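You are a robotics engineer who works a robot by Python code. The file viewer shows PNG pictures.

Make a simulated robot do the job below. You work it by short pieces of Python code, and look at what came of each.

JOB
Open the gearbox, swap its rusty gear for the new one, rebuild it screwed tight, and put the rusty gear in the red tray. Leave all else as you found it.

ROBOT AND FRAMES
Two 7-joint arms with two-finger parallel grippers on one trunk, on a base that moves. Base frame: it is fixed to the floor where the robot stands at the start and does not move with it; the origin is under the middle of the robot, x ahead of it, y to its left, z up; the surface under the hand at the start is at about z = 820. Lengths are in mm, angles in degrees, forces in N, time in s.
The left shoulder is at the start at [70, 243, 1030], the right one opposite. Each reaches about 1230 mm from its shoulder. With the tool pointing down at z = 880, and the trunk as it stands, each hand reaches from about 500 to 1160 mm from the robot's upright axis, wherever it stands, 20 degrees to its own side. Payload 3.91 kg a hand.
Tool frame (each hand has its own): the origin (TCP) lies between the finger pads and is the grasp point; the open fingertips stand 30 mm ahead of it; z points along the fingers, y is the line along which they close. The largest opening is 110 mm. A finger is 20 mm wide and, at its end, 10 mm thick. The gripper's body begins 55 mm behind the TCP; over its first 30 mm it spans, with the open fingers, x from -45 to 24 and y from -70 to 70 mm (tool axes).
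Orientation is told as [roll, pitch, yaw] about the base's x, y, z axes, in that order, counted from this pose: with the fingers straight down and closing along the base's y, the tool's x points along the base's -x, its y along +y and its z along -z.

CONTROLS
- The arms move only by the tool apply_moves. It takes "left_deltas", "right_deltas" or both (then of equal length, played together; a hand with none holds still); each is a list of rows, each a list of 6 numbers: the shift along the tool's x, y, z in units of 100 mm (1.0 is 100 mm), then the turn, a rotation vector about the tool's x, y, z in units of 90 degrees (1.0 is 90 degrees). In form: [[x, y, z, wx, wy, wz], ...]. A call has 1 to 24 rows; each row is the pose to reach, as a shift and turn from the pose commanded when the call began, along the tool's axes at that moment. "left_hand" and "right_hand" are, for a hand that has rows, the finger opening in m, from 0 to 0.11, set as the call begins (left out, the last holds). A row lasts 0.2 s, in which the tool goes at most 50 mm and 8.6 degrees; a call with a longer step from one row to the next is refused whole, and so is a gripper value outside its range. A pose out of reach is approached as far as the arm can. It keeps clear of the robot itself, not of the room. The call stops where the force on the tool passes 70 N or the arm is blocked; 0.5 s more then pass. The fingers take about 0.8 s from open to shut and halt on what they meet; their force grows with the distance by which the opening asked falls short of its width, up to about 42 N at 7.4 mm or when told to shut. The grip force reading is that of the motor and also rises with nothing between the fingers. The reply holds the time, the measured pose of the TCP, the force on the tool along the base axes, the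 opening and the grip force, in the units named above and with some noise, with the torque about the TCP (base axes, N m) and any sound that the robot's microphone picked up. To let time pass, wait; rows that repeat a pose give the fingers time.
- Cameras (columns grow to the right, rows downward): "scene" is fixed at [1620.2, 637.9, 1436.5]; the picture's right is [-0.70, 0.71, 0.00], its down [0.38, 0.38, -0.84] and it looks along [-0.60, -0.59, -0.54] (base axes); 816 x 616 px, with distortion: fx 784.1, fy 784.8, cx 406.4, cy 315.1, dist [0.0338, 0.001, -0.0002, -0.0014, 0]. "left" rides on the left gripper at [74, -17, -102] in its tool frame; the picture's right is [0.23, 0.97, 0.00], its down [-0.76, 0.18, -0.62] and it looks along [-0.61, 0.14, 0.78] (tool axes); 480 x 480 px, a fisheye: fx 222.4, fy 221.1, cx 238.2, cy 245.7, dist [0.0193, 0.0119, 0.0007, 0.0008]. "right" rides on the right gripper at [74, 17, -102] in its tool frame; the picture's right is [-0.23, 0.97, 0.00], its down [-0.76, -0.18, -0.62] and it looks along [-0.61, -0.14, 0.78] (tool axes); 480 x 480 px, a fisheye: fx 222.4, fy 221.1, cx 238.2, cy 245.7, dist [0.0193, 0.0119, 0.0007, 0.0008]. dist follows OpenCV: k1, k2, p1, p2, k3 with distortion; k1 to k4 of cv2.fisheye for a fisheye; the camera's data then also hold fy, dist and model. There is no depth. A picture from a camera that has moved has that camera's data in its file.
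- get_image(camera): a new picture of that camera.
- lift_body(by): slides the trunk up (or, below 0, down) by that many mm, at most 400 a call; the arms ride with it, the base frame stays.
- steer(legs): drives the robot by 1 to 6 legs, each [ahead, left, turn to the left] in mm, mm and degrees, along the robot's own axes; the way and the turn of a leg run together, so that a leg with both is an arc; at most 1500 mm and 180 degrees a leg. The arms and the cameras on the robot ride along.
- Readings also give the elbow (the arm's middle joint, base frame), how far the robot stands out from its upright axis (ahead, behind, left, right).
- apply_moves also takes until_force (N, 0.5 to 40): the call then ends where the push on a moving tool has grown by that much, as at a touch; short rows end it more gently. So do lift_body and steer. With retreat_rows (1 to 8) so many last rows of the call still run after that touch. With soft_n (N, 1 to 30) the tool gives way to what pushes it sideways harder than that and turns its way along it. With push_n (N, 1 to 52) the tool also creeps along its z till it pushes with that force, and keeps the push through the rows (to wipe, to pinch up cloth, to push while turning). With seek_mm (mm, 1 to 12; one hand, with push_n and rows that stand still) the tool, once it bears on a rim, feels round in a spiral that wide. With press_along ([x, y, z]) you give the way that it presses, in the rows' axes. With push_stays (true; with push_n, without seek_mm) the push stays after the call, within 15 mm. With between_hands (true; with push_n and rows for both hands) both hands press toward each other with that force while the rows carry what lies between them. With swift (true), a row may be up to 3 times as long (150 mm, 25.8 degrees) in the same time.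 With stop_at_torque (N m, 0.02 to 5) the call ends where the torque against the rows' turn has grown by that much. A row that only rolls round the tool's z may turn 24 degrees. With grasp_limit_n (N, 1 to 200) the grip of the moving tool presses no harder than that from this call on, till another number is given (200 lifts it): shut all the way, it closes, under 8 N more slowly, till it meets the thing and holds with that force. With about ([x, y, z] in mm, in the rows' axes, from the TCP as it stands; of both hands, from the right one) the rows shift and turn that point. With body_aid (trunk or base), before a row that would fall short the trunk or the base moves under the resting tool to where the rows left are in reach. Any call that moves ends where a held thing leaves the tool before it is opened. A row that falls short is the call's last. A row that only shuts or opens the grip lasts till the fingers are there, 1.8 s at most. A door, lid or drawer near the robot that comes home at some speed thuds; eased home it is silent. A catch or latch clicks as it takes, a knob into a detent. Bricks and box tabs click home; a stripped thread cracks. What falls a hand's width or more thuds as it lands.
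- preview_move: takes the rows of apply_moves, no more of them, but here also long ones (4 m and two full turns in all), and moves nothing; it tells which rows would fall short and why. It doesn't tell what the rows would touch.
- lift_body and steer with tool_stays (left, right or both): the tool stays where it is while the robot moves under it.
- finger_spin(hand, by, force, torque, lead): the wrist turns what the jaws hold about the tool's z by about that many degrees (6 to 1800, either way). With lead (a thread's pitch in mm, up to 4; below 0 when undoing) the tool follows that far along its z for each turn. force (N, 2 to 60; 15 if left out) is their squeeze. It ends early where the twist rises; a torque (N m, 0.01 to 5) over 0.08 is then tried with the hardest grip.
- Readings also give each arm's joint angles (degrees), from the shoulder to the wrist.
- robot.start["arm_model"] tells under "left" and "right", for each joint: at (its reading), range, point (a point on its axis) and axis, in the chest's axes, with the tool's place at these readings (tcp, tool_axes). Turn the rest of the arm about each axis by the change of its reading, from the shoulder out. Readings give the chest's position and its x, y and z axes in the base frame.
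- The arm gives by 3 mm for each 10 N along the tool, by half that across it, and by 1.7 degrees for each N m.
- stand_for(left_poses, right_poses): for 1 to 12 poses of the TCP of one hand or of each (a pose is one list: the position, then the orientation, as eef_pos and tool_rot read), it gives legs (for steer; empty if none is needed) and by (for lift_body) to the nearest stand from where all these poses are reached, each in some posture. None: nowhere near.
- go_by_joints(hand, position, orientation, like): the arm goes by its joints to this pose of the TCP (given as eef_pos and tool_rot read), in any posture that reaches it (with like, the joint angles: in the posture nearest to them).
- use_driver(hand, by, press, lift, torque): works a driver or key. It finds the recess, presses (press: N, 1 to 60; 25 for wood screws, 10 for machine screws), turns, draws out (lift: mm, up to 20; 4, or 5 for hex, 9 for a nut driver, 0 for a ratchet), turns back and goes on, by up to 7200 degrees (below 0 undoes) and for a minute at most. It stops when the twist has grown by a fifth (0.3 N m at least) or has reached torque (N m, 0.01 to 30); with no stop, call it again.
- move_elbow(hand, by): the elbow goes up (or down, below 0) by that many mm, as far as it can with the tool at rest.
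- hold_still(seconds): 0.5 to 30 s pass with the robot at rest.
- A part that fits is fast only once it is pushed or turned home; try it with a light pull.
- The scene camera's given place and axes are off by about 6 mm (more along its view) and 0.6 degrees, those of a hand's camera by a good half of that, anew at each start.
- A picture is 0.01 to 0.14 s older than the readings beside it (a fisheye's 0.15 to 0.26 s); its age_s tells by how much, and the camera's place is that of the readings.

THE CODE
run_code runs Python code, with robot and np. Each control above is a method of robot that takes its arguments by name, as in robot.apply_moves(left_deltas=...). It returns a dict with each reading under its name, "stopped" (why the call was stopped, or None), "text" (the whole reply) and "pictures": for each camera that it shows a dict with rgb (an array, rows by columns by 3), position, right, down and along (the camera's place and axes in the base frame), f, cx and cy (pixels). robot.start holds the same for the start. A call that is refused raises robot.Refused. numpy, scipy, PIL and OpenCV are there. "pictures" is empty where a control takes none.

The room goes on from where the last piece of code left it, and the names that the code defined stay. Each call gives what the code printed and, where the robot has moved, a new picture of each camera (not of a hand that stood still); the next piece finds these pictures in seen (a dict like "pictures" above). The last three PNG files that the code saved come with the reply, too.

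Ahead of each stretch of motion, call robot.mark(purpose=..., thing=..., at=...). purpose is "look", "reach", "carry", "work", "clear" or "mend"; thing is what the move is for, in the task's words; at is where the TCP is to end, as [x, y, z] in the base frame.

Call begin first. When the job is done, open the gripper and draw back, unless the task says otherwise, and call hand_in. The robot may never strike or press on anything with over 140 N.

Request:
begin()

```text
The code runs in /workdir/runs/start0.
time_s: 0.0
left_eef_pos: [701.1, 286.2, 1062.8]
left_tool_rot: [0.0, 0.0, 0.0]
left_wrist_force: [-0.4, -0.2, 0.0]
left_moment: [-0.03, -0.01, 0.02]
left_finger_gap: 110.1
left_grasp_force: 0.0
left_joint angles: [88.9, 52.5, -62.1, 109.7, -81.5, 115.3, -121.1]
left_elbow: [426.8, 652.3, 1039.1]
right_eef_pos: [841.9, -281.5, 1063.2]
right_tool_rot: [0.0, 0.1, 0.0]
right_wrist_force: [0.0, 0.5, -0.2]
right_moment: [-0.01, 0.01, 0.0]
right_finger_gap: 110.0
right_grasp_force: 0.1
right_joint angles: [89.8, 42.2, -64.1, 88.9, -91.1, 115.4, -133.6]
right_elbow: [494.3, -581.2, 1044.2]
trunk travel left (down, up): [-475.0, 465.0]
robot x, y, heading: [0.8, 0.8, 0.2]
stands out: [909.0, 270.0, 747.0, 678.0]
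chest position: [10.2, 1.9, 1029.5]
chest axes: [[0.9999, 0.0, -0.0101], [0.0, 1.0, -0.0004], [0.0101, 0.0004, 0.9999]]
at 0 s; pictures: scene, right, left
```

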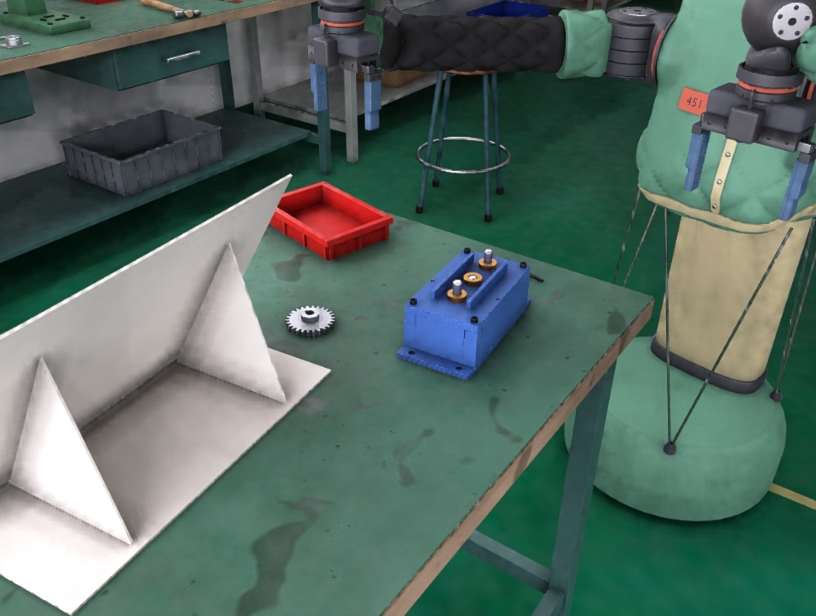

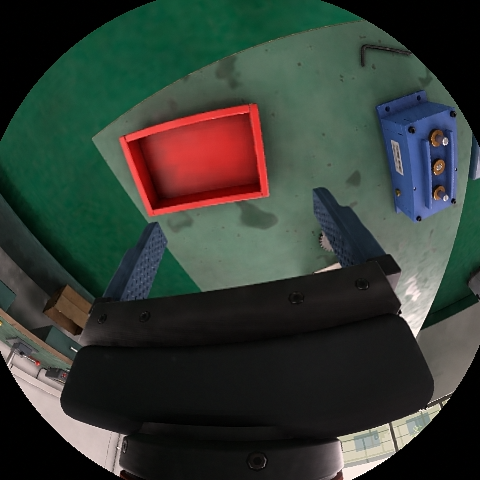

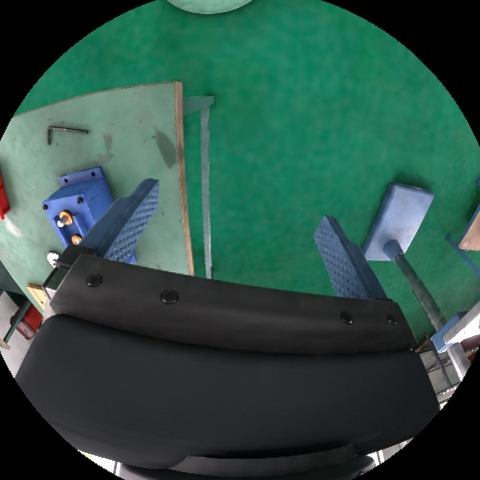

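```python
import numpy as np, cv2, json
from PIL import Image
st=robot.start
print(st.keys())
for k,v in st['pictures'].items():
    print(k,{a:(b if a!='rgb' else b.shape) for a,b in v.items()})
print(st['arm_model'])
def crop(p,box,s,name):
    im=Image.fromarray(np.asarray(p['rgb']).astype(np.uint8)).crop(box)
    im=im.resize((int(im.width*s),int(im.height*s)),Image.BICUBIC); im.save(name)
P0=st['pictures']
crop(P0['scene'],(380,220,560,400),6,'a.png')
crop(P0['right'],(340,20,480,240),5,'b.png')
crop(P0['left'],(20,100,160,280),6,'c.png')
```

```text
dict_keys(['stopped', 'text', 'time_s', 'left_eef_pos', 'left_tool_rot', 'left_wrist_force', 'left_moment', 'left_finger_gap', 'left_grasp_force', 'left_joint angles', 'left_elbow', 'right_eef_pos', 'right_tool_rot', 'right_wrist_force', 'right_moment', 'right_finger_gap', 'right_grasp_force', 'right_joint angles', 'right_elbow', 'trunk travel left (down, up)', 'robot x, y, heading', 'stands out', 'chest position', 'chest axes', 'pictures', 'arm_model'])
scene {'position': array([1620.2,  637.9, 1436.5]), 'right': array([-0.7036,  0.7106,  0.    ]), 'down': array([ 0.3848,  0.381 , -0.8407]), 'along': array([-0.5974, -0.5915, -0.5415]), 'f': 784.1, 'cx': 406.4, 'cy': 315.1, 'fy': 784.8, 'dist': array([ 0.0338,  0.001 , -0.0002, -0.0014,  0.    ]), 'model': 'radial', 'age_s': 0.097, 'rgb': (616, 816, 3)}
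right {'position': array([ 768.8, -262.6, 1164.7]), 'right': array([0.2296, 0.9732, 0.001 ]), 'down': array([ 0.7617, -0.1804,  0.6223]), 'along': array([ 0.6058, -0.1422, -0.7828]), 'f': 222.4, 'cx': 238.2, 'cy': 245.7, 'fy': 221.1, 'dist': array([0.0193, 0.0119, 0.0007, 0.0008]), 'model': 'fisheye', 'age_s': 0.182, 'rgb': (480, 480, 3)}
left {'position': array([ 626.6,  269.8, 1165.3]), 'right': array([-0.2269,  0.974 ,  0.0015]), 'down': array([0.7628, 0.1768, 0.6219]), 'along': array([ 0.6054,  0.1422, -0.7831]), 'f': 222.4, 'cx': 238.2, 'cy': 245.7, 'fy': 221.1, 'dist': array([0.0193, 0.0119, 0.0007, 0.0008]), 'model': 'fisheye', 'age_s': 0.212, 'rgb': (480, 480, 3)}
{'left': {'at': [88.86, 52.49, -62.11, 109.71, -81.48, 115.29, -121.12], 'range': [[-66.0, 170.0], [-23.0, 147.0], [-147.0, 147.0], [2.0, 144.0], [-164.0, 164.0], [-115.0, 115.0], [-172.0, 172.0]], 'point': [[59.6, 155.5, 1.4], [59.6, 242.1, 1.5], [158.4, 370.8, 0.5], [415.0, 651.1, 15.5], [518.5, 548.4, 90.6], [674.3, 285.6, 238.5], [675.4, 285.6, 183.5]], 'axis': [[0.0, -1.0, -0.0004], [0.0099, -0.0004, 1.0], [-0.6088, -0.7933, 0.0057], [0.3623, -0.2845, -0.8876], [-0.459, 0.7743, -0.4356], [0.8559, 0.5169, 0.0168], [-0.0192, -0.0007, 0.9998]], 'slides': [False, False, False, False, False, False, False], 'tcp': [678.0, 285.7, 48.5], 'tool_axes': [[-0.9998, 0.0, -0.0192], [0.0, 1.0, 0.0007], [0.0192, 0.0007, -0.9998]]}, 'right': {'at': [89.82, 42.2, -64.07, 88.91, -91.13, 115.44, -133.65], 'range': [[-66.0, 170.0], [-23.0, 147.0], [-147.0, 147.0], [2.0, 144.0], [-164.0, 164.0], [-115.0, 115.0], [-172.0, 172.0]], 'point': [[59.6, -156.3, 1.3], [59.6, -242.9, 1.3], [179.8, -351.9, 2.1], [482.5, -581.5, 20.3], [607.8, -502.6, 90.8], [816.6, -280.9, 240.7], [817.7, -280.8, 185.7]], 'axis': [[0.0, -1.0, -0.0004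], [0.007, 0.0004, -1.0], [0.7407, -0.6718, 0.0049], [-0.3, -0.3243, 0.8971], [0.6151, 0.6531, 0.4418], [-0.7231, 0.6906, -0.0141], [0.0197, 0.0001, -0.9998]], 'slides': [False, False, False, False, False, False, False], 'tcp': [820.3, -280.8, 50.8], 'tool_axes': [[-0.9998, 0.0006, -0.0197], [0.0005, 1.0, 0.0001], [0.0197, 0.0001, -0.9998]]}}
at 0 s; pictures: a.png, b.png, c.png
```

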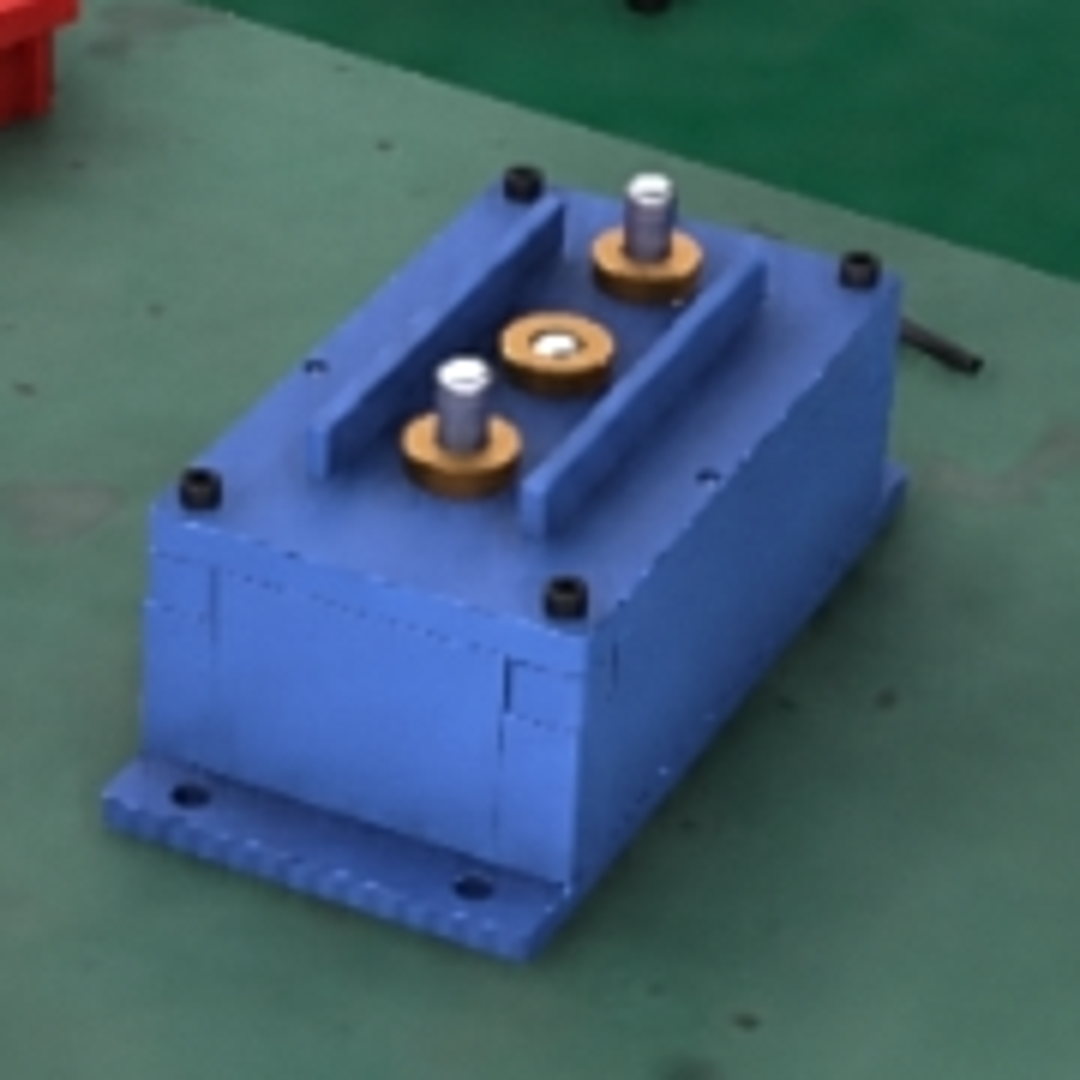

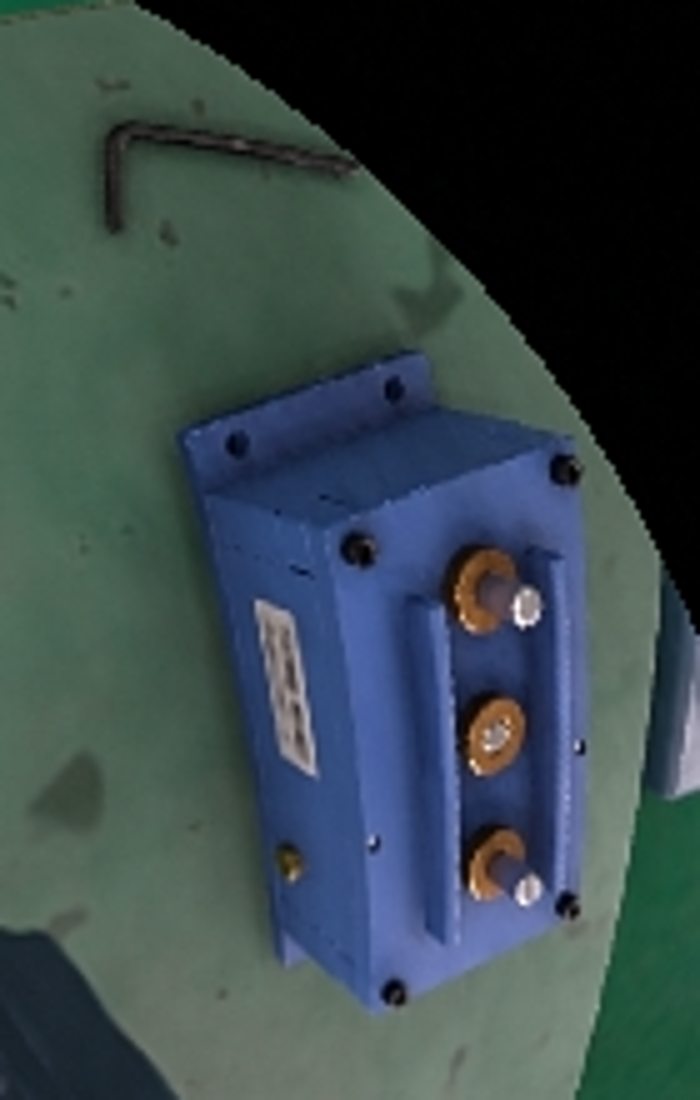

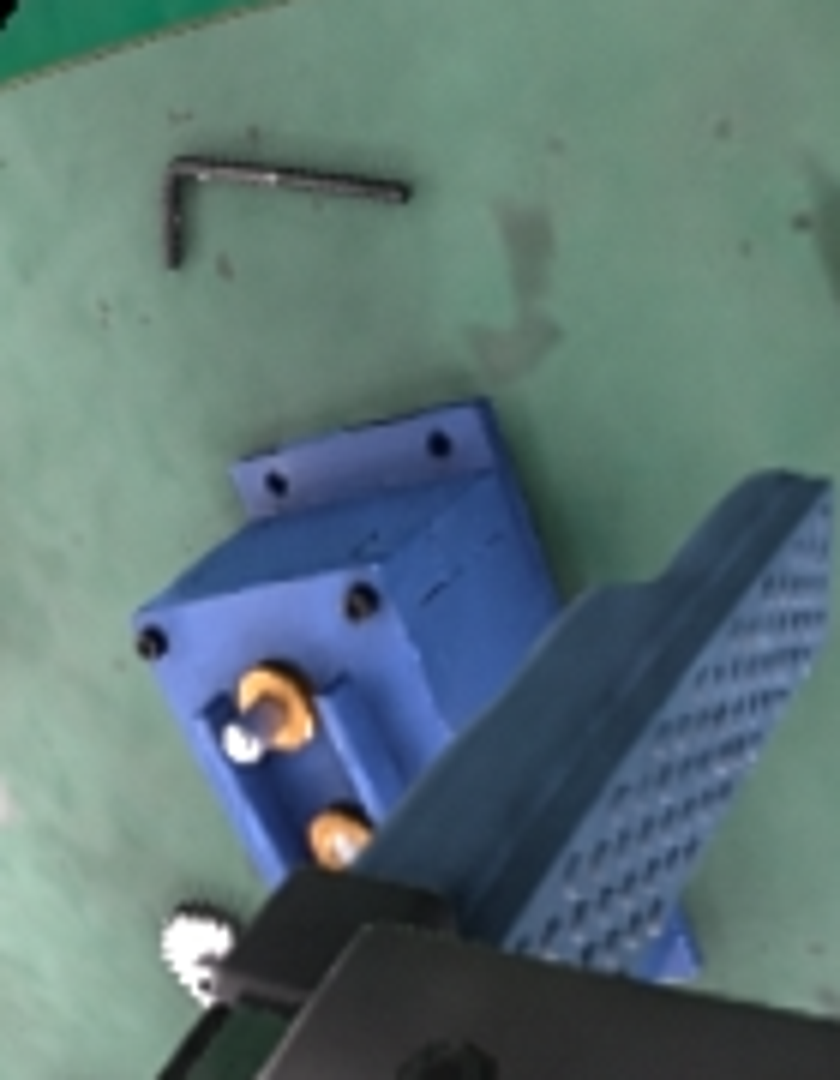

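```python
from scipy.spatial.transform import Rotation as Rot
from scipy.optimize import least_squares
np.set_printoptions(precision=2,suppress=True,linewidth=150)
def Kmat(p): return np.array([[p['f'],0,p['cx']],[0,p['fy'],p['cy']],[0,0,1.]])
def Rc(p):
    M=np.stack([p['right'],p['down'],p['along']],1).astype(float)
    U,_,V=np.linalg.svd(M); return U@V
def ray(p,uv):
    pt=np.array(uv,float).reshape(1,1,2)
    if p['model']=='fisheye':
        x=(uv[0]-p['cx'])/p['f']; y=(uv[1]-p['cy'])/p['fy']; td=np.hypot(x,y); t=td; k=p['dist']
        for _ in range(30): t=td/(1+k[0]*t**2+k[1]*t**4+k[2]*t**6+k[3]*t**8)
        d=np.array([np.sin(t)*x/max(td,1e-9),np.sin(t)*y/max(td,1e-9),np.cos(t)])
    else:
        n=cv2.undistortPoints(pt,Kmat(p),np.array(p['dist']))[0,0]; d=np.array([n[0],n[1],1.])
    d=Rc(p)@d; return np.array(p['position'],float),d/np.linalg.norm(d)
def proj(p,X):
    X=np.asarray(X,float); sh=X.shape[:-1]
    c=(X.reshape(-1,3)-p['position'])@Rc(p)
    if p['model']=='fisheye':
        r=np.hypot(c[:,0],c[:,1]); t=np.arctan2(r,c[:,2]); k=p['dist']
        td=t*(1+k[0]*t**2+k[1]*t**4+k[2]*t**6+k[3]*t**8); r=np.maximum(r,1e-9)
        uv=np.stack([p['f']*td*c[:,0]/r+p['cx'],p['fy']*td*c[:,1]/r+p['cy']],1)
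    else:
        x=c[:,0]/c[:,2]; y=c[:,1]/c[:,2]; r2=x*x+y*y; k=p['dist']; f=1+k[0]*r2+k[1]*r2*r2+k[4]*r2**3
        xd=x*f+2*k[2]*x*y+k[3]*(r2+2*x*x); yd=y*f+k[2]*(r2+2*y*y)+2*k[3]*x*y
        uv=np.stack([p['f']*xd+p['cx'],p['fy']*yd+p['cy']],1)
    return uv.reshape(sh+(2,))
def onz(p,uv,z):
    o,d=ray(p,uv); return o+d*(z-o[2])/d[2]
def tri(obs):
    A=np.zeros((3,3));b=np.zeros(3);rs=[]
    for p,uv in obs:
        o,d=ray(p,uv);M=np.eye(3)-np.outer(d,d);A+=M;b+=M@o;rs.append((o,M))
    X=np.linalg.solve(A,b); return X,np.array([np.linalg.norm(M@(X-o)) for o,M in rs])
S=lambda x,y:(P0['scene'],(380+x/6-.5,220+y/6-.5))
R_=lambda x,y:(P0['right'],(340+x/5-.5,20+y/5-.5))
L_=lambda x,y:(P0['left'],(20+x/6-.5,100+y/6-.5))
feat={'s_near_right':[S(522,178),R_(362,549),L_(148,645)],'s_near_left':[S(860,264),R_(569,470),L_(360,604)],
's_far_right':[S(200,481),R_(396,993)],'s_far_left':[S(566,590),R_(570,906)],
'shaft_near':[S(650,187),R_(527,606),L_(243,742)],'mid':[S(556,345),R_(495,738),L_(343,847)],'shaft_far':[S(465,374),R_(528,889)],
'keytip':[S(980,365),L_(408,193)],'keybend':[R_(119,132),L_(178,167)],'keyshort':[R_(114,229),L_(174,265)],
'footNR':[R_(180,434),L_(232,467)],'footNL':[R_(421,352),L_(487,399),S(903,470)],
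'dowelR':[S(316,368),R_(373,842)],'dowelL':[S(709,476),R_(580,747)]}
for k,v in feat.items(): print(k,*tri(v))
print('gear',onz(P0['scene'],(311,320),828))
for uv in [(324,183),(392,218),(330,240),(272,205)]: print('tray',onz(P0['scene'],uv,860))
for uv in [(121,137),(257,104),(268,196),(149,216)]: print('trayR',onz(P0['right'],uv,860))
for uv in [(330,371),(72,612),(654,298),(390,610)]: print('stand/table',onz(P0['scene'],uv,820))
crop(P0['scene'],(260,160,420,360),5,'a.png')
crop(P0['left'],(0,220,120,400),5,'b.png')
crop(P0['right'],(280,200,480,480),4,'c.png')
```

```text
s_near_right [829.87 -28.39 891.37] [6.75 5.53 4.28]
s_near_left [805.55  57.63 890.37] [6.38 5.1  4.52]
s_far_right [989.81  18.31 890.86] [5.29 5.29]
s_far_left [966.43 105.21 890.05] [4.88 4.88]
shaft_near [842.32  21.57 911.66] [6.45 5.35 3.95]
mid [890.79  34.42 894.46] [7.07 5.56 4.23]
shaft_far [941.08  52.17 910.76] [5.49 5.49]
keytip [710.64  34.68 816.69] [5.42 5.42]
keybend [709.43 -61.03 816.59] [3.85 3.85]
keyshort [740.83 -67.13 816.88] [3.35 3.35]
footNR [807.87 -50.61 820.41] [2.48 2.48]
footNL [775.76  57.48 818.11] [5.45 3.76 4.64]
dowelR [929.78  -3.06 885.45] [5.59 5.59]
dowelL [903.45  93.51 885.37] [4.93 4.93]
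gear [1053.18 -113.89  828.  ]
tray [ 772.85 -413.63  860.  ]
tray [ 787.41 -220.67  860.  ]
tray [ 912.96 -233.58  860.  ]
tray [ 897.96 -404.47  860.  ]
trayR [ 772.27 -434.81  860.  ]
trayR [ 784.96 -241.56  860.  ]
trayR [ 920.98 -251.88  860.  ]
trayR [ 908.53 -447.89  860.  ]
stand/table [1106.04  -11.63  820.  ]
stand/table [1506.92   98.94  820.  ]
stand/table [645.26 195.06 820.  ]
stand/table [1304.04  303.96  820.  ]
at 0 s; pictures: a.png, b.png, c.png
```

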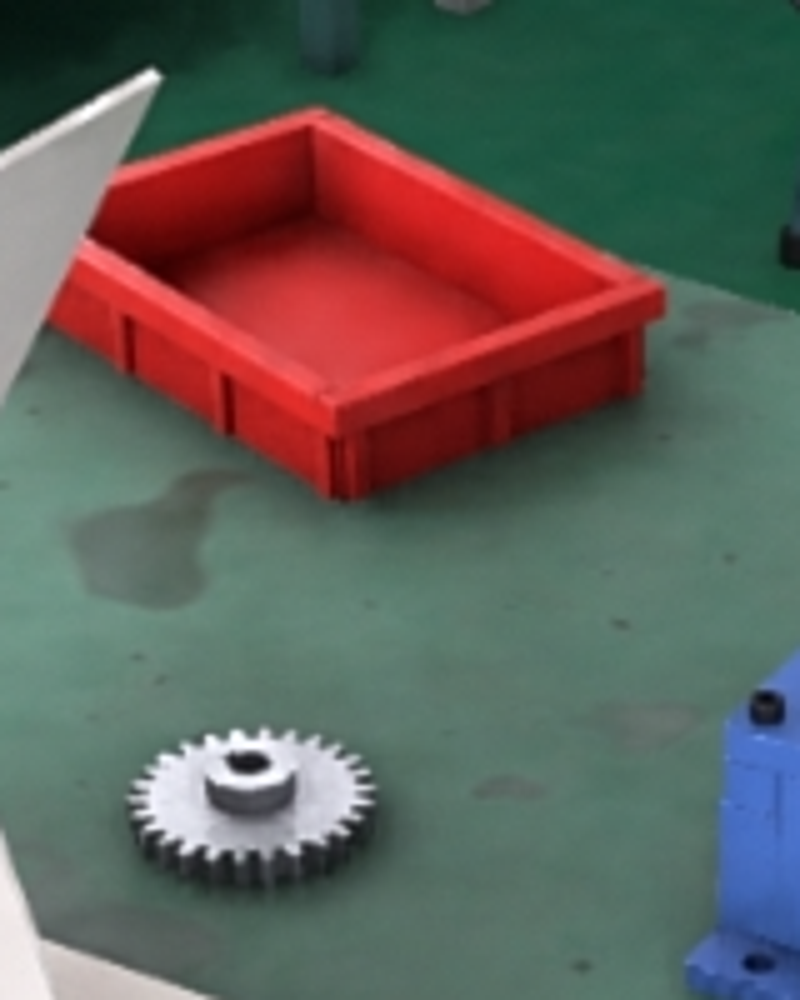

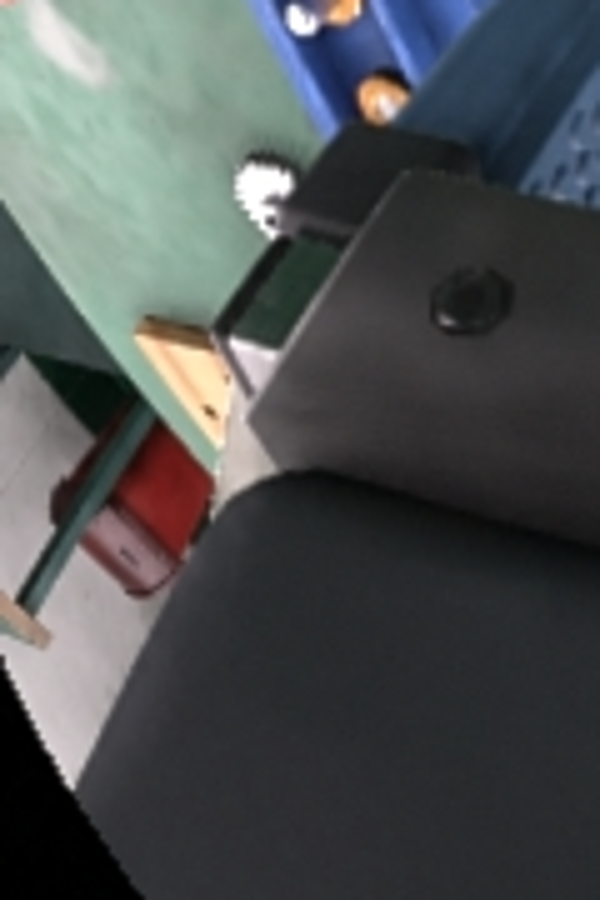

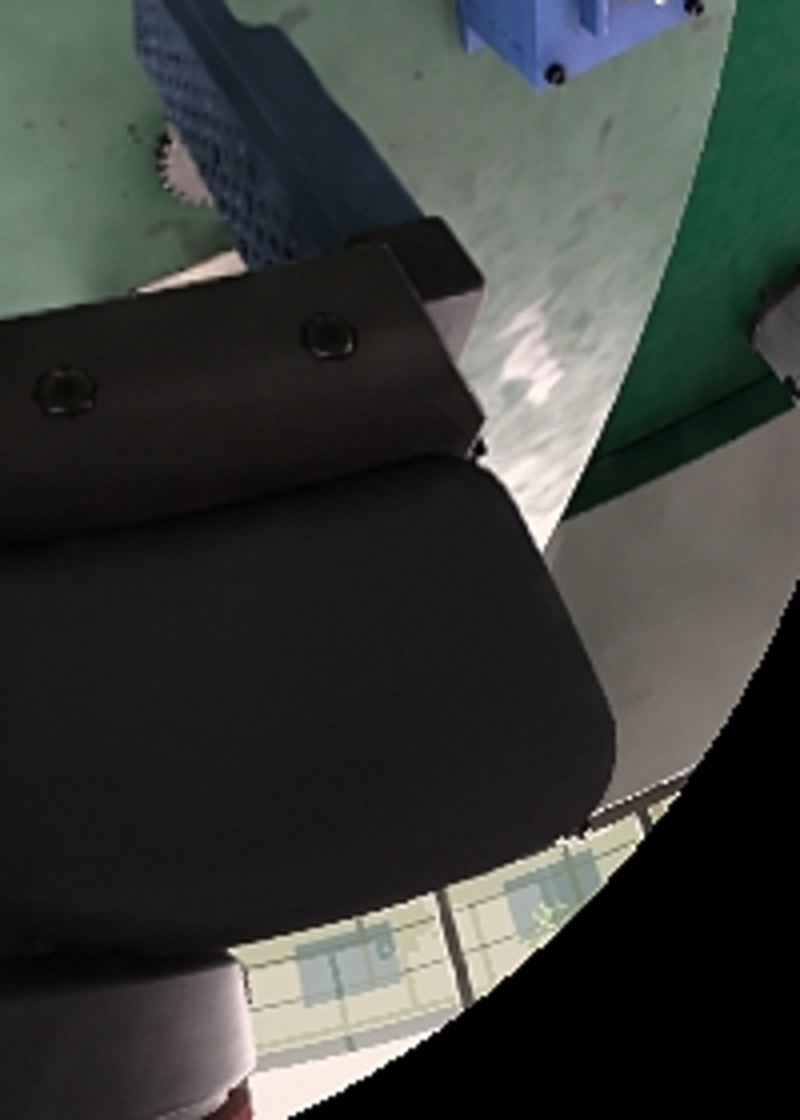

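```python
for uv in [(138/5,220+330/5),(215/5,220+330/5),(222/5,220+445/5),(210/5,220+410/5)]:
    print('wood',onz(P0['left'],uv,830))
for uv in [(178,362),(10,484),(285,401),(132,544),(272,348)]: print('stand',onz(P0['scene'],uv,824))
for z in (950,1000,1050,1100): print(z,onz(P0['scene'],(291,175),z),onz(P0['scene'],(231,243),z),onz(P0['scene'],(0,337),z))
for uv in [(92,137),(205,291),(300,32)]: print('table',onz(P0['right'],uv,820))
for uv in [(182,83),(193,275)]: print('tableL',onz(P0['left'],uv,820))
def rectify(p,center,up=(0,0,1),f=600,size=(900,900)):
    o=np.array(p['position'],float); a=np.array(center,float)-o; a/=np.linalg.norm(a)
    r=np.cross(a,up); r/=np.linalg.norm(r); d=np.cross(a,r)
    u,v=np.meshgrid(np.arange(size[0])-size[0]/2,np.arange(size[1])-size[1]/2)
    X=o+a*f+u[...,None]*r+v[...,None]*d
    m=proj(p,X).astype(np.float32)
    return cv2.remap(np.asarray(p['rgb']).astype(np.uint8),m[...,0],m[...,1],cv2.INTER_CUBIC)
def ortho(p,c,z,half,s,grid=0):
    # top view: picture up = +x, picture left = +y
    n=int(2*half*s); u,v=np.meshgrid(np.arange(n),np.arange(n))
    X=np.stack([c[0]+half-v/s,c[1]+half-u/s,np.full(u.shape,float(z))],-1)
    m=proj(p,X).astype(np.float32)
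    im=cv2.remap(np.asarray(p['rgb']).astype(np.uint8),m[...,0],m[...,1],cv2.INTER_CUBIC)
    if grid:
        for x in np.arange(np.ceil((c[0]-half)/grid)*grid,c[0]+half,grid):
            vv=int(round((c[0]+half-x)*s)); cv2.line(im,(0,vv),(12,vv),(255,255,0),1); cv2.putText(im,'%d'%x,(14,vv+4),0,0.4,(255,255,0),1)
            for y in np.arange(np.ceil((c[1]-half)/grid)*grid,c[1]+half,grid):
                uu=int(round((c[1]+half-y)*s)); cv2.circle(im,(uu,vv),1,(255,255,0),-1)
        for y in np.arange(np.ceil((c[1]-half)/grid)*grid,c[1]+half,grid):
            uu=int(round((c[1]+half-y)*s)); cv2.line(im,(uu,0),(uu,12),(255,255,0),1); cv2.putText(im,'%d'%y,(uu-12,24),0,0.4,(255,255,0),1)
    return im
def save(im,n): Image.fromarray(im).save(n)
save(ortho(P0['scene'],(1080,-100),820,500,0.9,100),'a.png')
save(ortho(P0['left'],(1080,-100),820,500,0.9,100),'b.png')
save(ortho(P0['right'],(1080,-100),820,500,0.9,100),'c.png')
```

```text
wood [1220.75 -330.59  830.  ]
wood [1187.55 -239.05  830.  ]
wood [1351.45 -314.48  830.  ]
wood [1300.28 -300.52  830.  ]
stand [1236.71 -164.46  824.  ]
stand [1480.71  -97.77  824.  ]
stand [1188.3    -0.03  824.  ]
stand [1431.42   69.93  824.  ]
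stand [1130.69 -102.52  824.  ]
950 [ 921.49 -310.39  950.  ] [1121.92 -184.21  950.  ] [1425.44 -176.33  950.  ]
1000 [ 993.3  -212.93 1000.  ] [1173.13  -99.71 1000.  ] [1445.46  -92.65 1000.  ]
1050 [1065.11 -115.47 1050.  ] [1224.34  -15.22 1050.  ] [1465.47   -8.96 1050.  ]
1100 [1136.92  -18.01 1100.  ] [1275.55   69.27 1100.  ] [1485.49   74.72 1100.  ]
table [ 750.63 -510.29  820.  ]
table [1154.32 -435.88  820.  ]
table [ 689.69 -156.78  820.  ]
tableL [622.05 187.16 820.  ]
tableL [999.54 252.24 820.  ]
at 0 s; pictures: a.png, b.png, c.png
```

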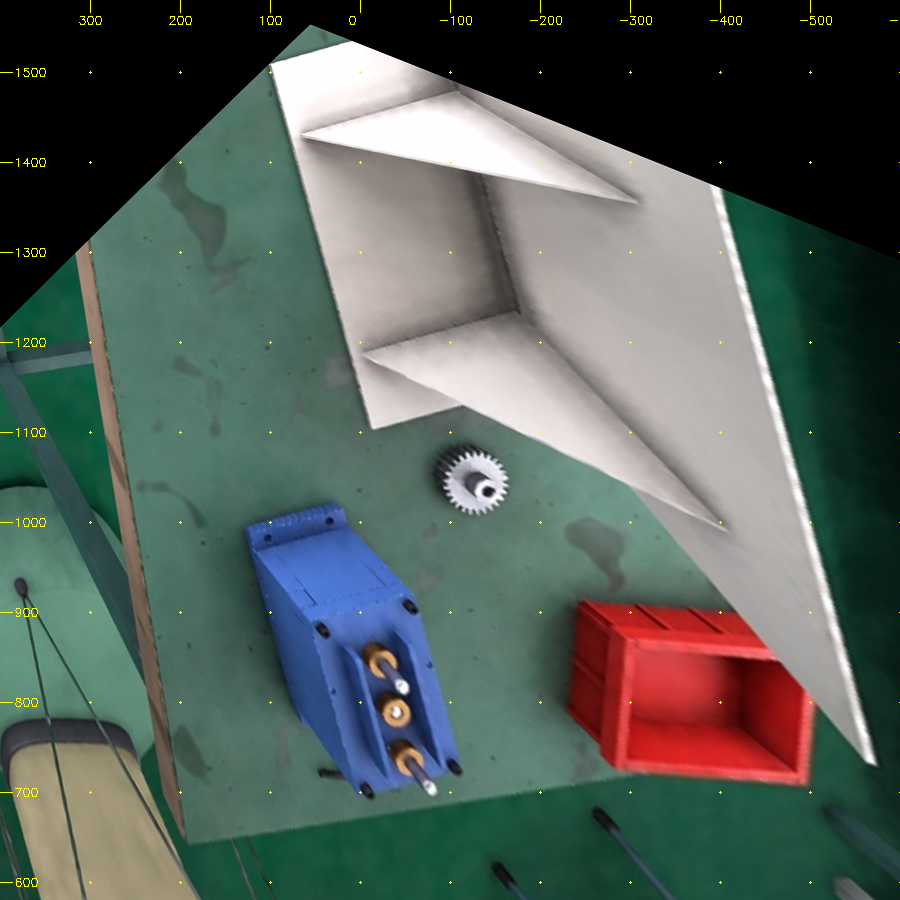

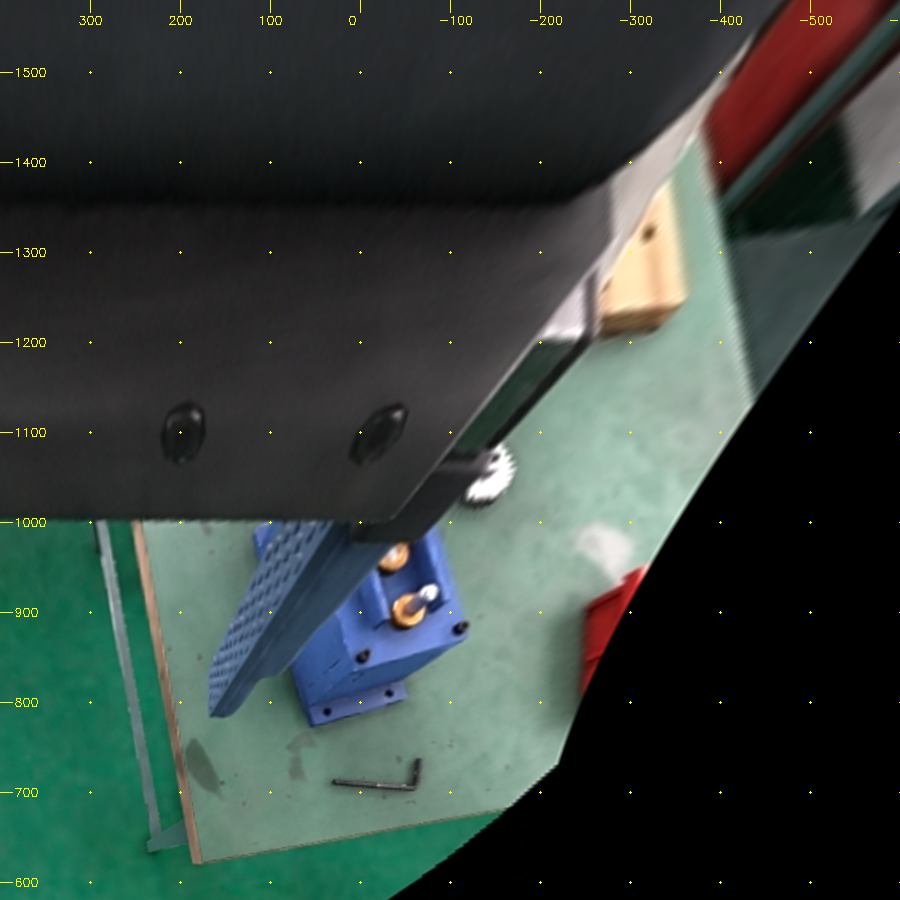

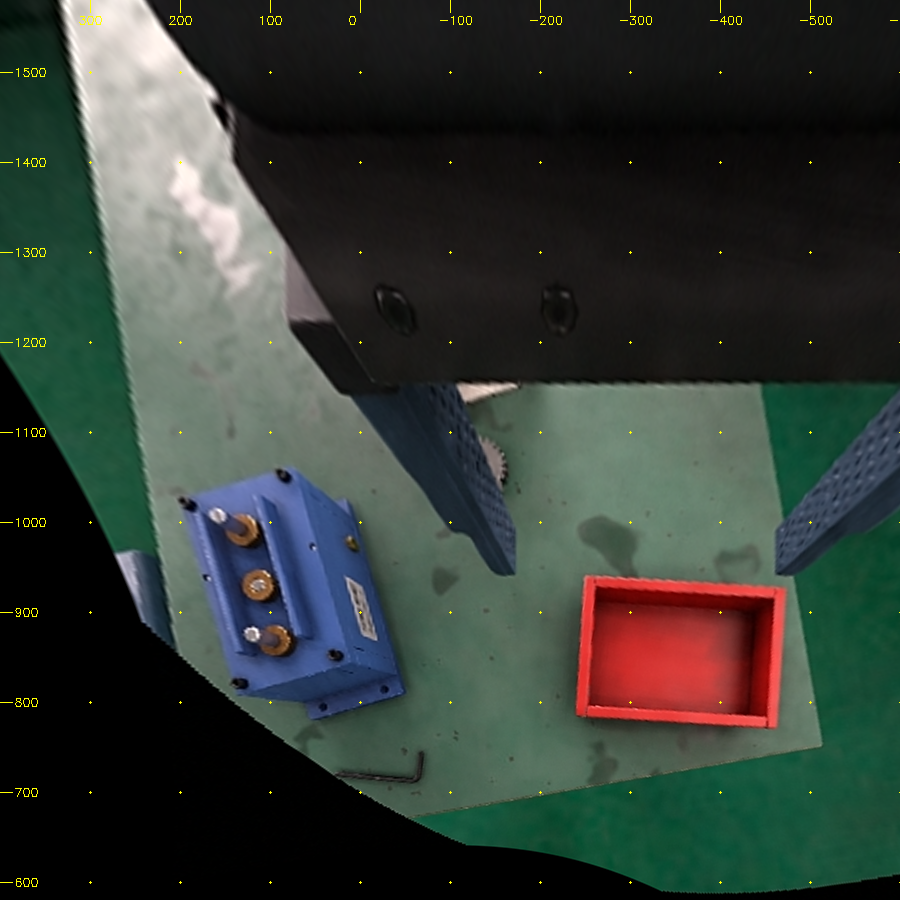

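```python
R0=np.diag([-1.,1,-1])
def RR(roll=0,pitch=0,yaw=0): return Rot.from_euler('xyz',[roll,pitch,yaw],degrees=True).as_matrix()@R0
def rpy(R): return Rot.from_matrix(R@R0.T).as_euler('xyz',degrees=True)
last=st; LOG=[]
def meas(h,r=None):
    r=r or last
    return np.array(r[h+'_eef_pos'],float),RR(*r[h+'_tool_rot'])
CMD={h:meas(h) for h in('left','right')}
def rep(r,hands=('left','right')):
    print('t',r['time_s'],'stopped:',r['stopped'])
    for h in hands:
        print(' ',h,'pos',r.get(h+'_eef_pos'),'rot',r.get(h+'_tool_rot'),'F',r.get(h+'_wrist_force'),'M',r.get(h+'_moment'),'gap',r.get(h+'_finger_gap'),'grip',r.get(h+'_grasp_force'),'q',r.get(h+'_joint angles'))
    for l in r['text'].split('\n'):
        if not any(l.startswith(k) for k in('time_s','left_','right_','trunk','robot x','stands','chest')): print('  >',l)
def upd(r,resync=()):
    global last
    last=r; LOG.append(r)
    for h in resync: CMD[h]=meas(h,r)
    return r
def dense(start,wps,blend=0):
    ps=[start[0]];Rs=[start[1]]
    pts=[start]+list(wps)
    for (p0,Ra),(p1,Rb) in zip(pts[:-1],pts[1:]):
        p0=np.array(p0,float);p1=np.array(p1,float)
        rv=Rot.from_matrix(Rb@Ra.T).as_rotvec()
        n=max(2,int(max(np.linalg.norm(p1-p0),np.degrees(np.linalg.norm(rv))*5)))
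        for i in range(1,n+1):
            ps.append(p0+(p1-p0)*i/n);Rs.append(Rot.from_rotvec(rv*i/n).as_matrix()@Ra)
    ps=np.array(ps);q=Rot.from_matrix(np.array(Rs)).as_quat()
    for i in range(1,len(q)):
        if q[i]@q[i-1]<0:q[i]*=-1
    if blend:
        P=ps.copy();Q=q.copy()
        for i in range(len(ps)):
            w=min(int(blend),i,len(ps)-1-i);P[i]=ps[i-w:i+w+1].mean(0);Q[i]=q[i-w:i+w+1].mean(0)
        ps,q=P,Q
    return ps,Rot.from_quat(q)
def cost(ps,rs,v,w):
    d=np.linalg.norm(np.diff(ps,axis=0),axis=1)/v; a=np.degrees((rs[1:]*rs[:-1].inv()).magnitude())/w
    return np.r_[0,np.cumsum(np.maximum(d,a)+1e-9)]
def ease(n):
    w=np.ones(n)
    if n>=4: w[0]=0.55;w[-1]=0.4;w[-2]=0.8
    return np.cumsum(w)/w.sum(),w.sum()
def sample(ps,rs,c,n):
    from scipy.spatial.transform import Slerp
    s=np.minimum(ease(n)[0]*c[-1],c[-1]); P=np.stack([np.interp(s,c,ps[:,k]) for k in range(3)],1)
    return list(zip(P,Slerp(c,rs)(s).as_matrix()))
def torows(start,poses):
    p0,Ra=start
    return [list(map(float,np.r_[Ra.T@(np.array(p)-p0)/100,Rot.from_matrix(Ra.T@R).as_rotvec()/(np.pi/2)])) for p,R in poses]
def plan(paths,v=42,w=8,blend=0,n=None):
    D={h:dense(CMD[h],wp,blend) for h,wp in paths.items()}
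    C={h:cost(*D[h],v,w) for h in D}; T=max(c[-1] for c in C.values())
    if n is None:
        n=1
        while ease(n)[1]<T-1e-6:n+=1
    return {h:sample(*D[h],C[h],n) for h in D}
def preview(paths,**k):
    pl=plan(paths,**k)
    for h in pl:
        ps=pl[h]
        if len(ps)>24: ps=[ps[int(i)] for i in np.linspace(0,len(ps)-1,24).round()]
        pl[h]=ps
    r=robot.preview_move(**{h+'_deltas':torows(CMD[h],pl[h]) for h in pl}); print(len(ps),'rows:',r['text']); return r
def play(pl,grip={},quiet=False,**kw):
    n=len(next(iter(pl.values())))
    for i in range(0,n,24):
        a={h+'_deltas':torows(CMD[h],pl[h][i:i+24]) for h in pl}
        for h,g in grip.items(): a[h+'_hand']=g/1000
        r=upd(robot.apply_moves(**a,**kw))
        for h in pl: CMD[h]=(np.array(pl[h][i:i+24][-1][0],float),pl[h][i:i+24][-1][1])
        if r['stopped'] or any(k in kw for k in('push_n','soft_n')):
            for h in pl: CMD[h]=meas(h)
        if r['stopped']: break
    if not quiet: rep(r,list(pl))
    return r
def move(paths,grip={},v=42,w=8,blend=0,n=None,quiet=False,**kw):
    return play(plan(paths,v,w,blend,n),grip,quiet,**kw)
def snap(c):
    r=robot.get_image(camera=c); return r['pictures'][c]
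preview({'right':[((1110,-390,1030),RR(0,-55,48))]})
preview({'right':[((1150,-370,1030),RR(0,-55,48))]})
```

```text
11 rows: right hand would fall short: row 6, 7, 8, 9, 10, 11 (row 6: joint 7 at its end (1 is at the shoulder); short by 15.0 mm and 4.0 degrees; another posture of the arm reaches the last pose; with body_aid the robot looks for a place from which the rows are in reach)
11 rows: right hand would fall short: row 6, 7, 8, 9, 10, 11 (row 6: joint 7 at its end (1 is at the shoulder); short by 21.0 mm and 5.0 degrees; another posture of the arm reaches the last pose; with body_aid the robot looks for a place from which the rows are in reach)
at 0 s; pictures: scene
```

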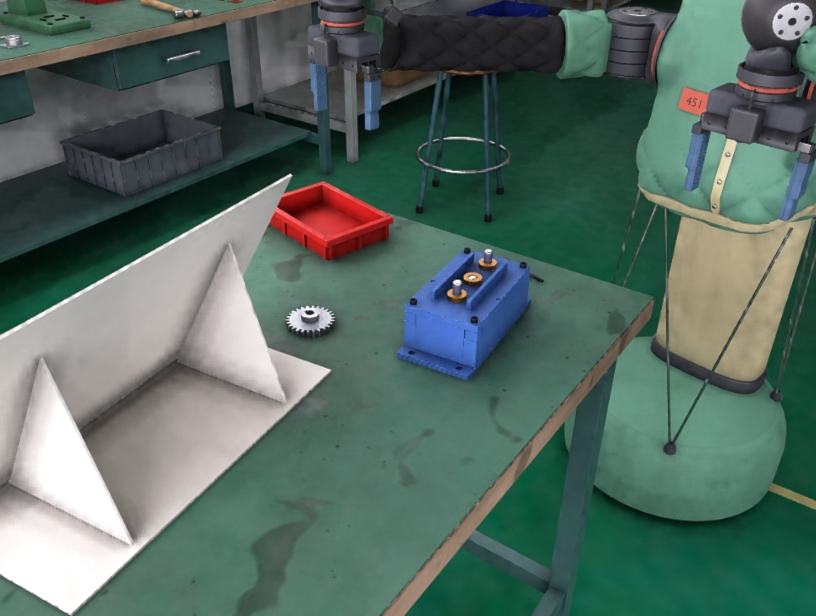

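```python
AM=st['arm_model']
def fk(h,q,r=None):
    r=r or last; m=AM[h]; Rt=np.eye(3); t=np.zeros(3); pts=[]
    for i in range(7):
        a=np.array(m['axis'][i]);p=np.array(m['point'][i]);Ri=Rot.from_rotvec(a/np.linalg.norm(a)*np.radians(q[i]-m['at'][i])).as_matrix()
        pts.append(Rt@p+t); t=t+Rt@(p-Ri@p); Rt=Rt@Ri
    C=np.array(r['chest axes']).T;c=np.array(r['chest position'])
    return C@(Rt@np.array(m['tcp'])+t)+c, C@Rt@np.array(m['tool_axes']).T, np.array([C@p+c for p in pts])
def ik(h,p,R,q0=None,dz=0):
    q0=np.array(last[h+'_joint angles'] if q0 is None else q0,float); lo,hi=np.array(AM[h]['range']).T
    def f(q):
        P,Q,_=fk(h,q); return np.r_[P+[0,0,dz]-p,200*Rot.from_matrix(Q@R.T).as_rotvec(),0.01*(q-q0)]
    s=least_squares(f,np.clip(q0,lo+.01,hi-.01),bounds=(lo,hi)); return s.x,np.linalg.norm(s.fun[:6]),fk(h,s.x)[2][3]+[0,0,dz]
print(fk('right',last['right_joint angles']))
for pos,roll,pit,yaw in [((1110,-400,1020),0,-60,25),((1130,-400,1020),0,-60,15),((1130,-410,1020),20,-60,15),((1130,-410,1020),35,-55,0),((1150,-410,1020),35,-55,0)]:
    R=RR(roll,pit,yaw);print(pos,roll,pit,yaw,'z',R[:,2],ik('right',np.array(pos),R))
    preview({'right':[(pos,R)]})
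```

```text
(array([ 831.04, -278.76, 1071.6 ]), array([[-1.  ,  0.  ,  0.01],
       [ 0.  ,  1.  ,  0.  ],
       [-0.01,  0.  , -1.  ]]), array([[  69.81, -154.4 , 1030.26],
       [  69.81, -241.  , 1030.3 ],
       [ 190.  , -350.  , 1029.88],
       [ 492.87, -579.59, 1044.99],
       [ 618.93, -500.65, 1114.07],
       [ 829.37, -278.88, 1261.52],
       [ 829.88, -278.77, 1206.51]]))
(1110, -400, 1020) 0 -60 25 z [ 0.78  0.37 -0.5 ] (array([ 100.78,   45.42, -100.12,   68.31,  -90.03,   29.47, -172.  ]), np.float64(25.38258681338098), array([ 469.39, -600.64, 1099.72]))
10 rows: right hand would fall short: row 8, 9, 10 (row 8: joint 7 at its end (1 is at the shoulder); short by 19.0 mm and 4.0 degrees; another posture of the arm reaches the last pose; with body_aid the robot looks for a place from which the rows are in reach)
(1130, -400, 1020) 0 -60 15 z [ 0.84  0.22 -0.5 ] (array([  90.75,   42.23,  -80.94,   62.59, -100.95,   39.05, -172.  ]), np.float64(0.02228697239428133), array([ 494.69, -577.43, 1041.65]))
9 rows: every row is in reach
(1130, -410, 1020) 20 -60 15 z [ 0.7   0.54 -0.47] (array([  91.66,   44.67,  -83.89,   64.91,  -90.02,   34.35, -172.  ]), np.float64(59.106396627209314), array([ 480.02, -595.  , 1046.07]))
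10 rows: right hand would fall short: row 7, 8, 9, 10 (row 7: joint 7 at its end (1 is at the shoulder); short by 25.0 mm and 5.0 degrees; another posture of the arm reaches the last pose; with body_aid the robot looks for a place from which the rows are in reach)
(1130, -410, 1020) 35 -55 0 z [ 0.67  0.57 -0.47] (array([  83.85,   42.22,  -67.  ,   61.43,  -90.02,   44.49, -172.  ]), np.float64(51.37436517690791), array([ 492.33, -579.16,  999.35]))
10 rows: right hand would fall short: row 7, 8, 9, 10 (row 7: joint 7 at its end (1 is at the shoulder); short by 8.0 mm and 2.0 degrees; another posture of the arm reaches the last pose; with body_aid the robot looks for a place from which the rows are in reach)
(1150, -410, 1020) 35 -55 0 z [ 0.67  0.57 -0.47] (array([  85.04,   40.32,  -68.53,   58.02,  -90.02,   43.45, -172.  ]), np.float64(57.03047895654265), array([ 503.96, -564.68, 1006.21]))
10 rows: right hand would fall short: row 7, 8, 9, 10 (row 7: joint 7 at its end (1 is at the shoulder); short by 16.0 mm and 3.0 degrees; another posture of the arm reaches the last pose; with body_aid the robot looks for a place from which the rows are in reach)
at 0 s; pictures: scene
```

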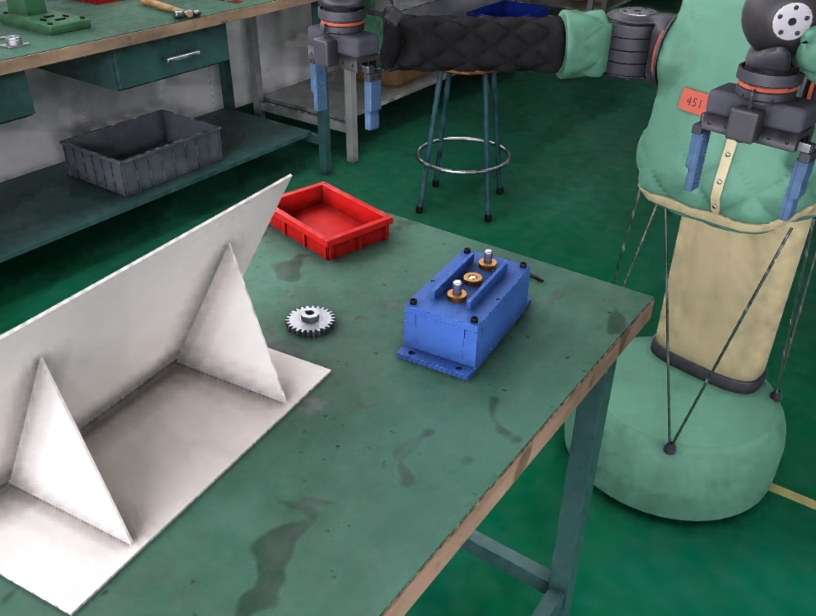

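```python
def Tz(a): return Rot.from_euler('z',a,degrees=True).as_matrix()
R=RR(0,-60,42)@Tz(40); pos=(1130,-390,1010)
print(ik('right',np.array(pos),R))
r=preview({'right':[(pos,R)]})
if 'every row' in r['text']:
    robot.mark(purpose='look',thing='the sheet on the stand and the wooden block behind it',at=list(pos))
    r=move({'right':[(pos,R)]})
    p=snap('right'); PL=p
    save(rectify(p,(1320,-150,920),f=700,size=(1100,1000)),'a.png')
```

```text
(array([  77.7 ,   35.35,  -48.85,   53.43,  -90.02,   57.92, -172.  ]), np.float64(16.18474037059177), array([ 521.73, -531.16,  956.7 ]))
9 rows: right hand would fall short: row 8, 9 (row 8: joint 7 at its end (1 is at the shoulder); short by 11.0 mm and 2.0 degrees; another posture of the arm reaches the last pose; with body_aid the robot looks for a place from which the rows are in reach)
at 0 s; pictures: scene
```

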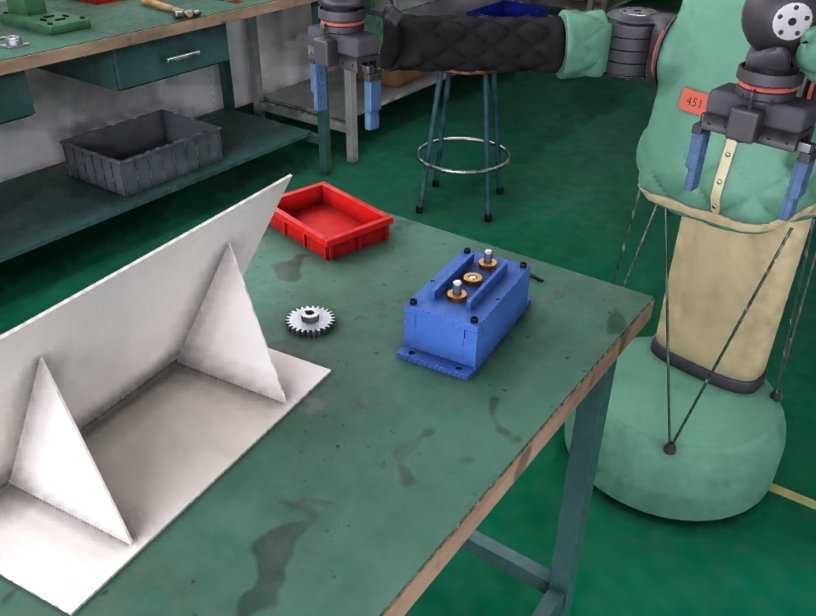

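```python
CAMT={}
for h in('left','right'):
    p,R=meas(h,st); c=P0[h]; CAMT[h]=(R.T@(c['position']-p),R.T@Rc(c))
def vcam(h,p,R):
    c=dict(P0[h]); M=R@CAMT[h][1]; c.update(position=np.array(p)+R@CAMT[h][0],right=M[:,0],down=M[:,1],along=M[:,2]); return c
mask=np.zeros((480,480),np.uint8); cv2.circle(mask,(238,245),245,1,-1)
for poly in [[(0,480),(60,400),(95,298),(400,250),(440,400),(480,480)],[(150,220),(168,235),(150,300),(100,300)],[(312,186),(330,186),(390,255),(340,270),(312,215)]]:
    cv2.fillPoly(mask,[np.array(poly)],0)
a,b=np.meshgrid(np.linspace(0,1,9),np.linspace(0,1,6))
BP=np.array([1155,-188,824])+a[...,None]*np.array([400,110,0])+b[...,None]*np.array([-32,118,250]);BP=BP.reshape(-1,3)
WB=np.array([[1220,-330,830],[1200,-240,830],[1380,-290,830],[1350,-200,830],[1280,-260,900]])
res=[]
for yaw in(15,25,35,45,55):
  for pit in(-50,-65,-78):
    for tw in(0,15,30,45,60,75,90):
      pos=np.array((1130,-400,1010));R=RR(0,pit,yaw)@Tz(tw); c=vcam('right',pos,R)
      def vis(X):
          uv=proj(c,X).round().astype(int); ok=(uv>=0).all(1)&(uv<480).all(1); return np.mean([o and mask[v,u] for (u,v),o in zip(uv,ok)])
      s=vis(BP)+0.5*vis(WB)
      if s>1.1:
          q,e,el=ik('right',pos,R)
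          if e<1 and q[6]>-171: res.append((round(s,2),yaw,pit,tw,q.round()))
for x in sorted(res,key=lambda x:-x[0])[:12]:print(x)
```

```text
(np.float64(1.5), 45, -78, 0, array([ 107.,   37., -129.,   50., -154.,  -39.,  -95.]))
(np.float64(1.5), 55, -78, 0, array([ 103.,   34., -126.,   40., -159.,  -54.,  -93.]))
(np.float64(1.5), 55, -78, 75, array([  74.,   29.,  -32.,   40.,  -72.,   66., -170.]))
(np.float64(1.48), 55, -65, 75, array([  79.,   30.,  -41.,   37.,  -77.,   70., -165.]))
(np.float64(1.48), 55, -65, 90, array([  80.,   30.,  -41.,   37.,  -77.,   70., -150.]))
(np.float64(1.48), 55, -78, 90, array([  74.,   29.,  -33.,   40.,  -71.,   66., -155.]))
(np.float64(1.46), 45, -65, 60, array([  76.,   33.,  -41.,   48.,  -84.,   61., -167.]))
(np.float64(1.46), 45, -78, 75, array([  70.,   32.,  -33.,   50.,  -78.,   54., -159.]))
(np.float64(1.44), 45, -50, 60, array([  83.,   31.,  -51.,   42.,  -89.,   70., -162.]))
(np.float64(1.44), 45, -65, 75, array([  76.,   33.,  -42.,   48.,  -83.,   61., -152.]))
(np.float64(1.44), 45, -78, 90, array([  70.,   32.,  -33.,   50.,  -77.,   54., -144.]))
(np.float64(1.44), 55, -50, 75, array([  86.,   28.,  -50.,   32.,  -84.,   77., -161.]))
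at 0 s; pictures: none, as the robot has not moved
```

```python
R=RR(0,-62,46)@Tz(68); pos=(1130,-400,1010)
r=preview({'right':[(pos,R)]})
if 'every row' in r['text']:
    robot.mark(purpose='look',thing='the sheet on the stand and the wooden block behind it',at=list(pos))
    r=move({'right':[(pos,R)]})
    p=snap('right'); PL=p
    save(rectify(p,(1300,-150,920),f=700,size=(1100,1000)),'a.png')
```

```text
10 rows: every row is in reach
t 3.3 stopped: None
  right pos [1128.6, -400.4, 1012.4] rot [60.3, -19.5, -33.3] F [0.3, 0.2, 0.1] M [-0.04, 0.02, 0.01] gap 110.0 grip 0.1 q [79.1, 35.8, -49.0, 49.9, -79.6, 60.8, -156.8]
  > right joints allow a turn about the tool's z of: [330.0, -10.0]
at 3 s; pictures: scene, right, a.png
```

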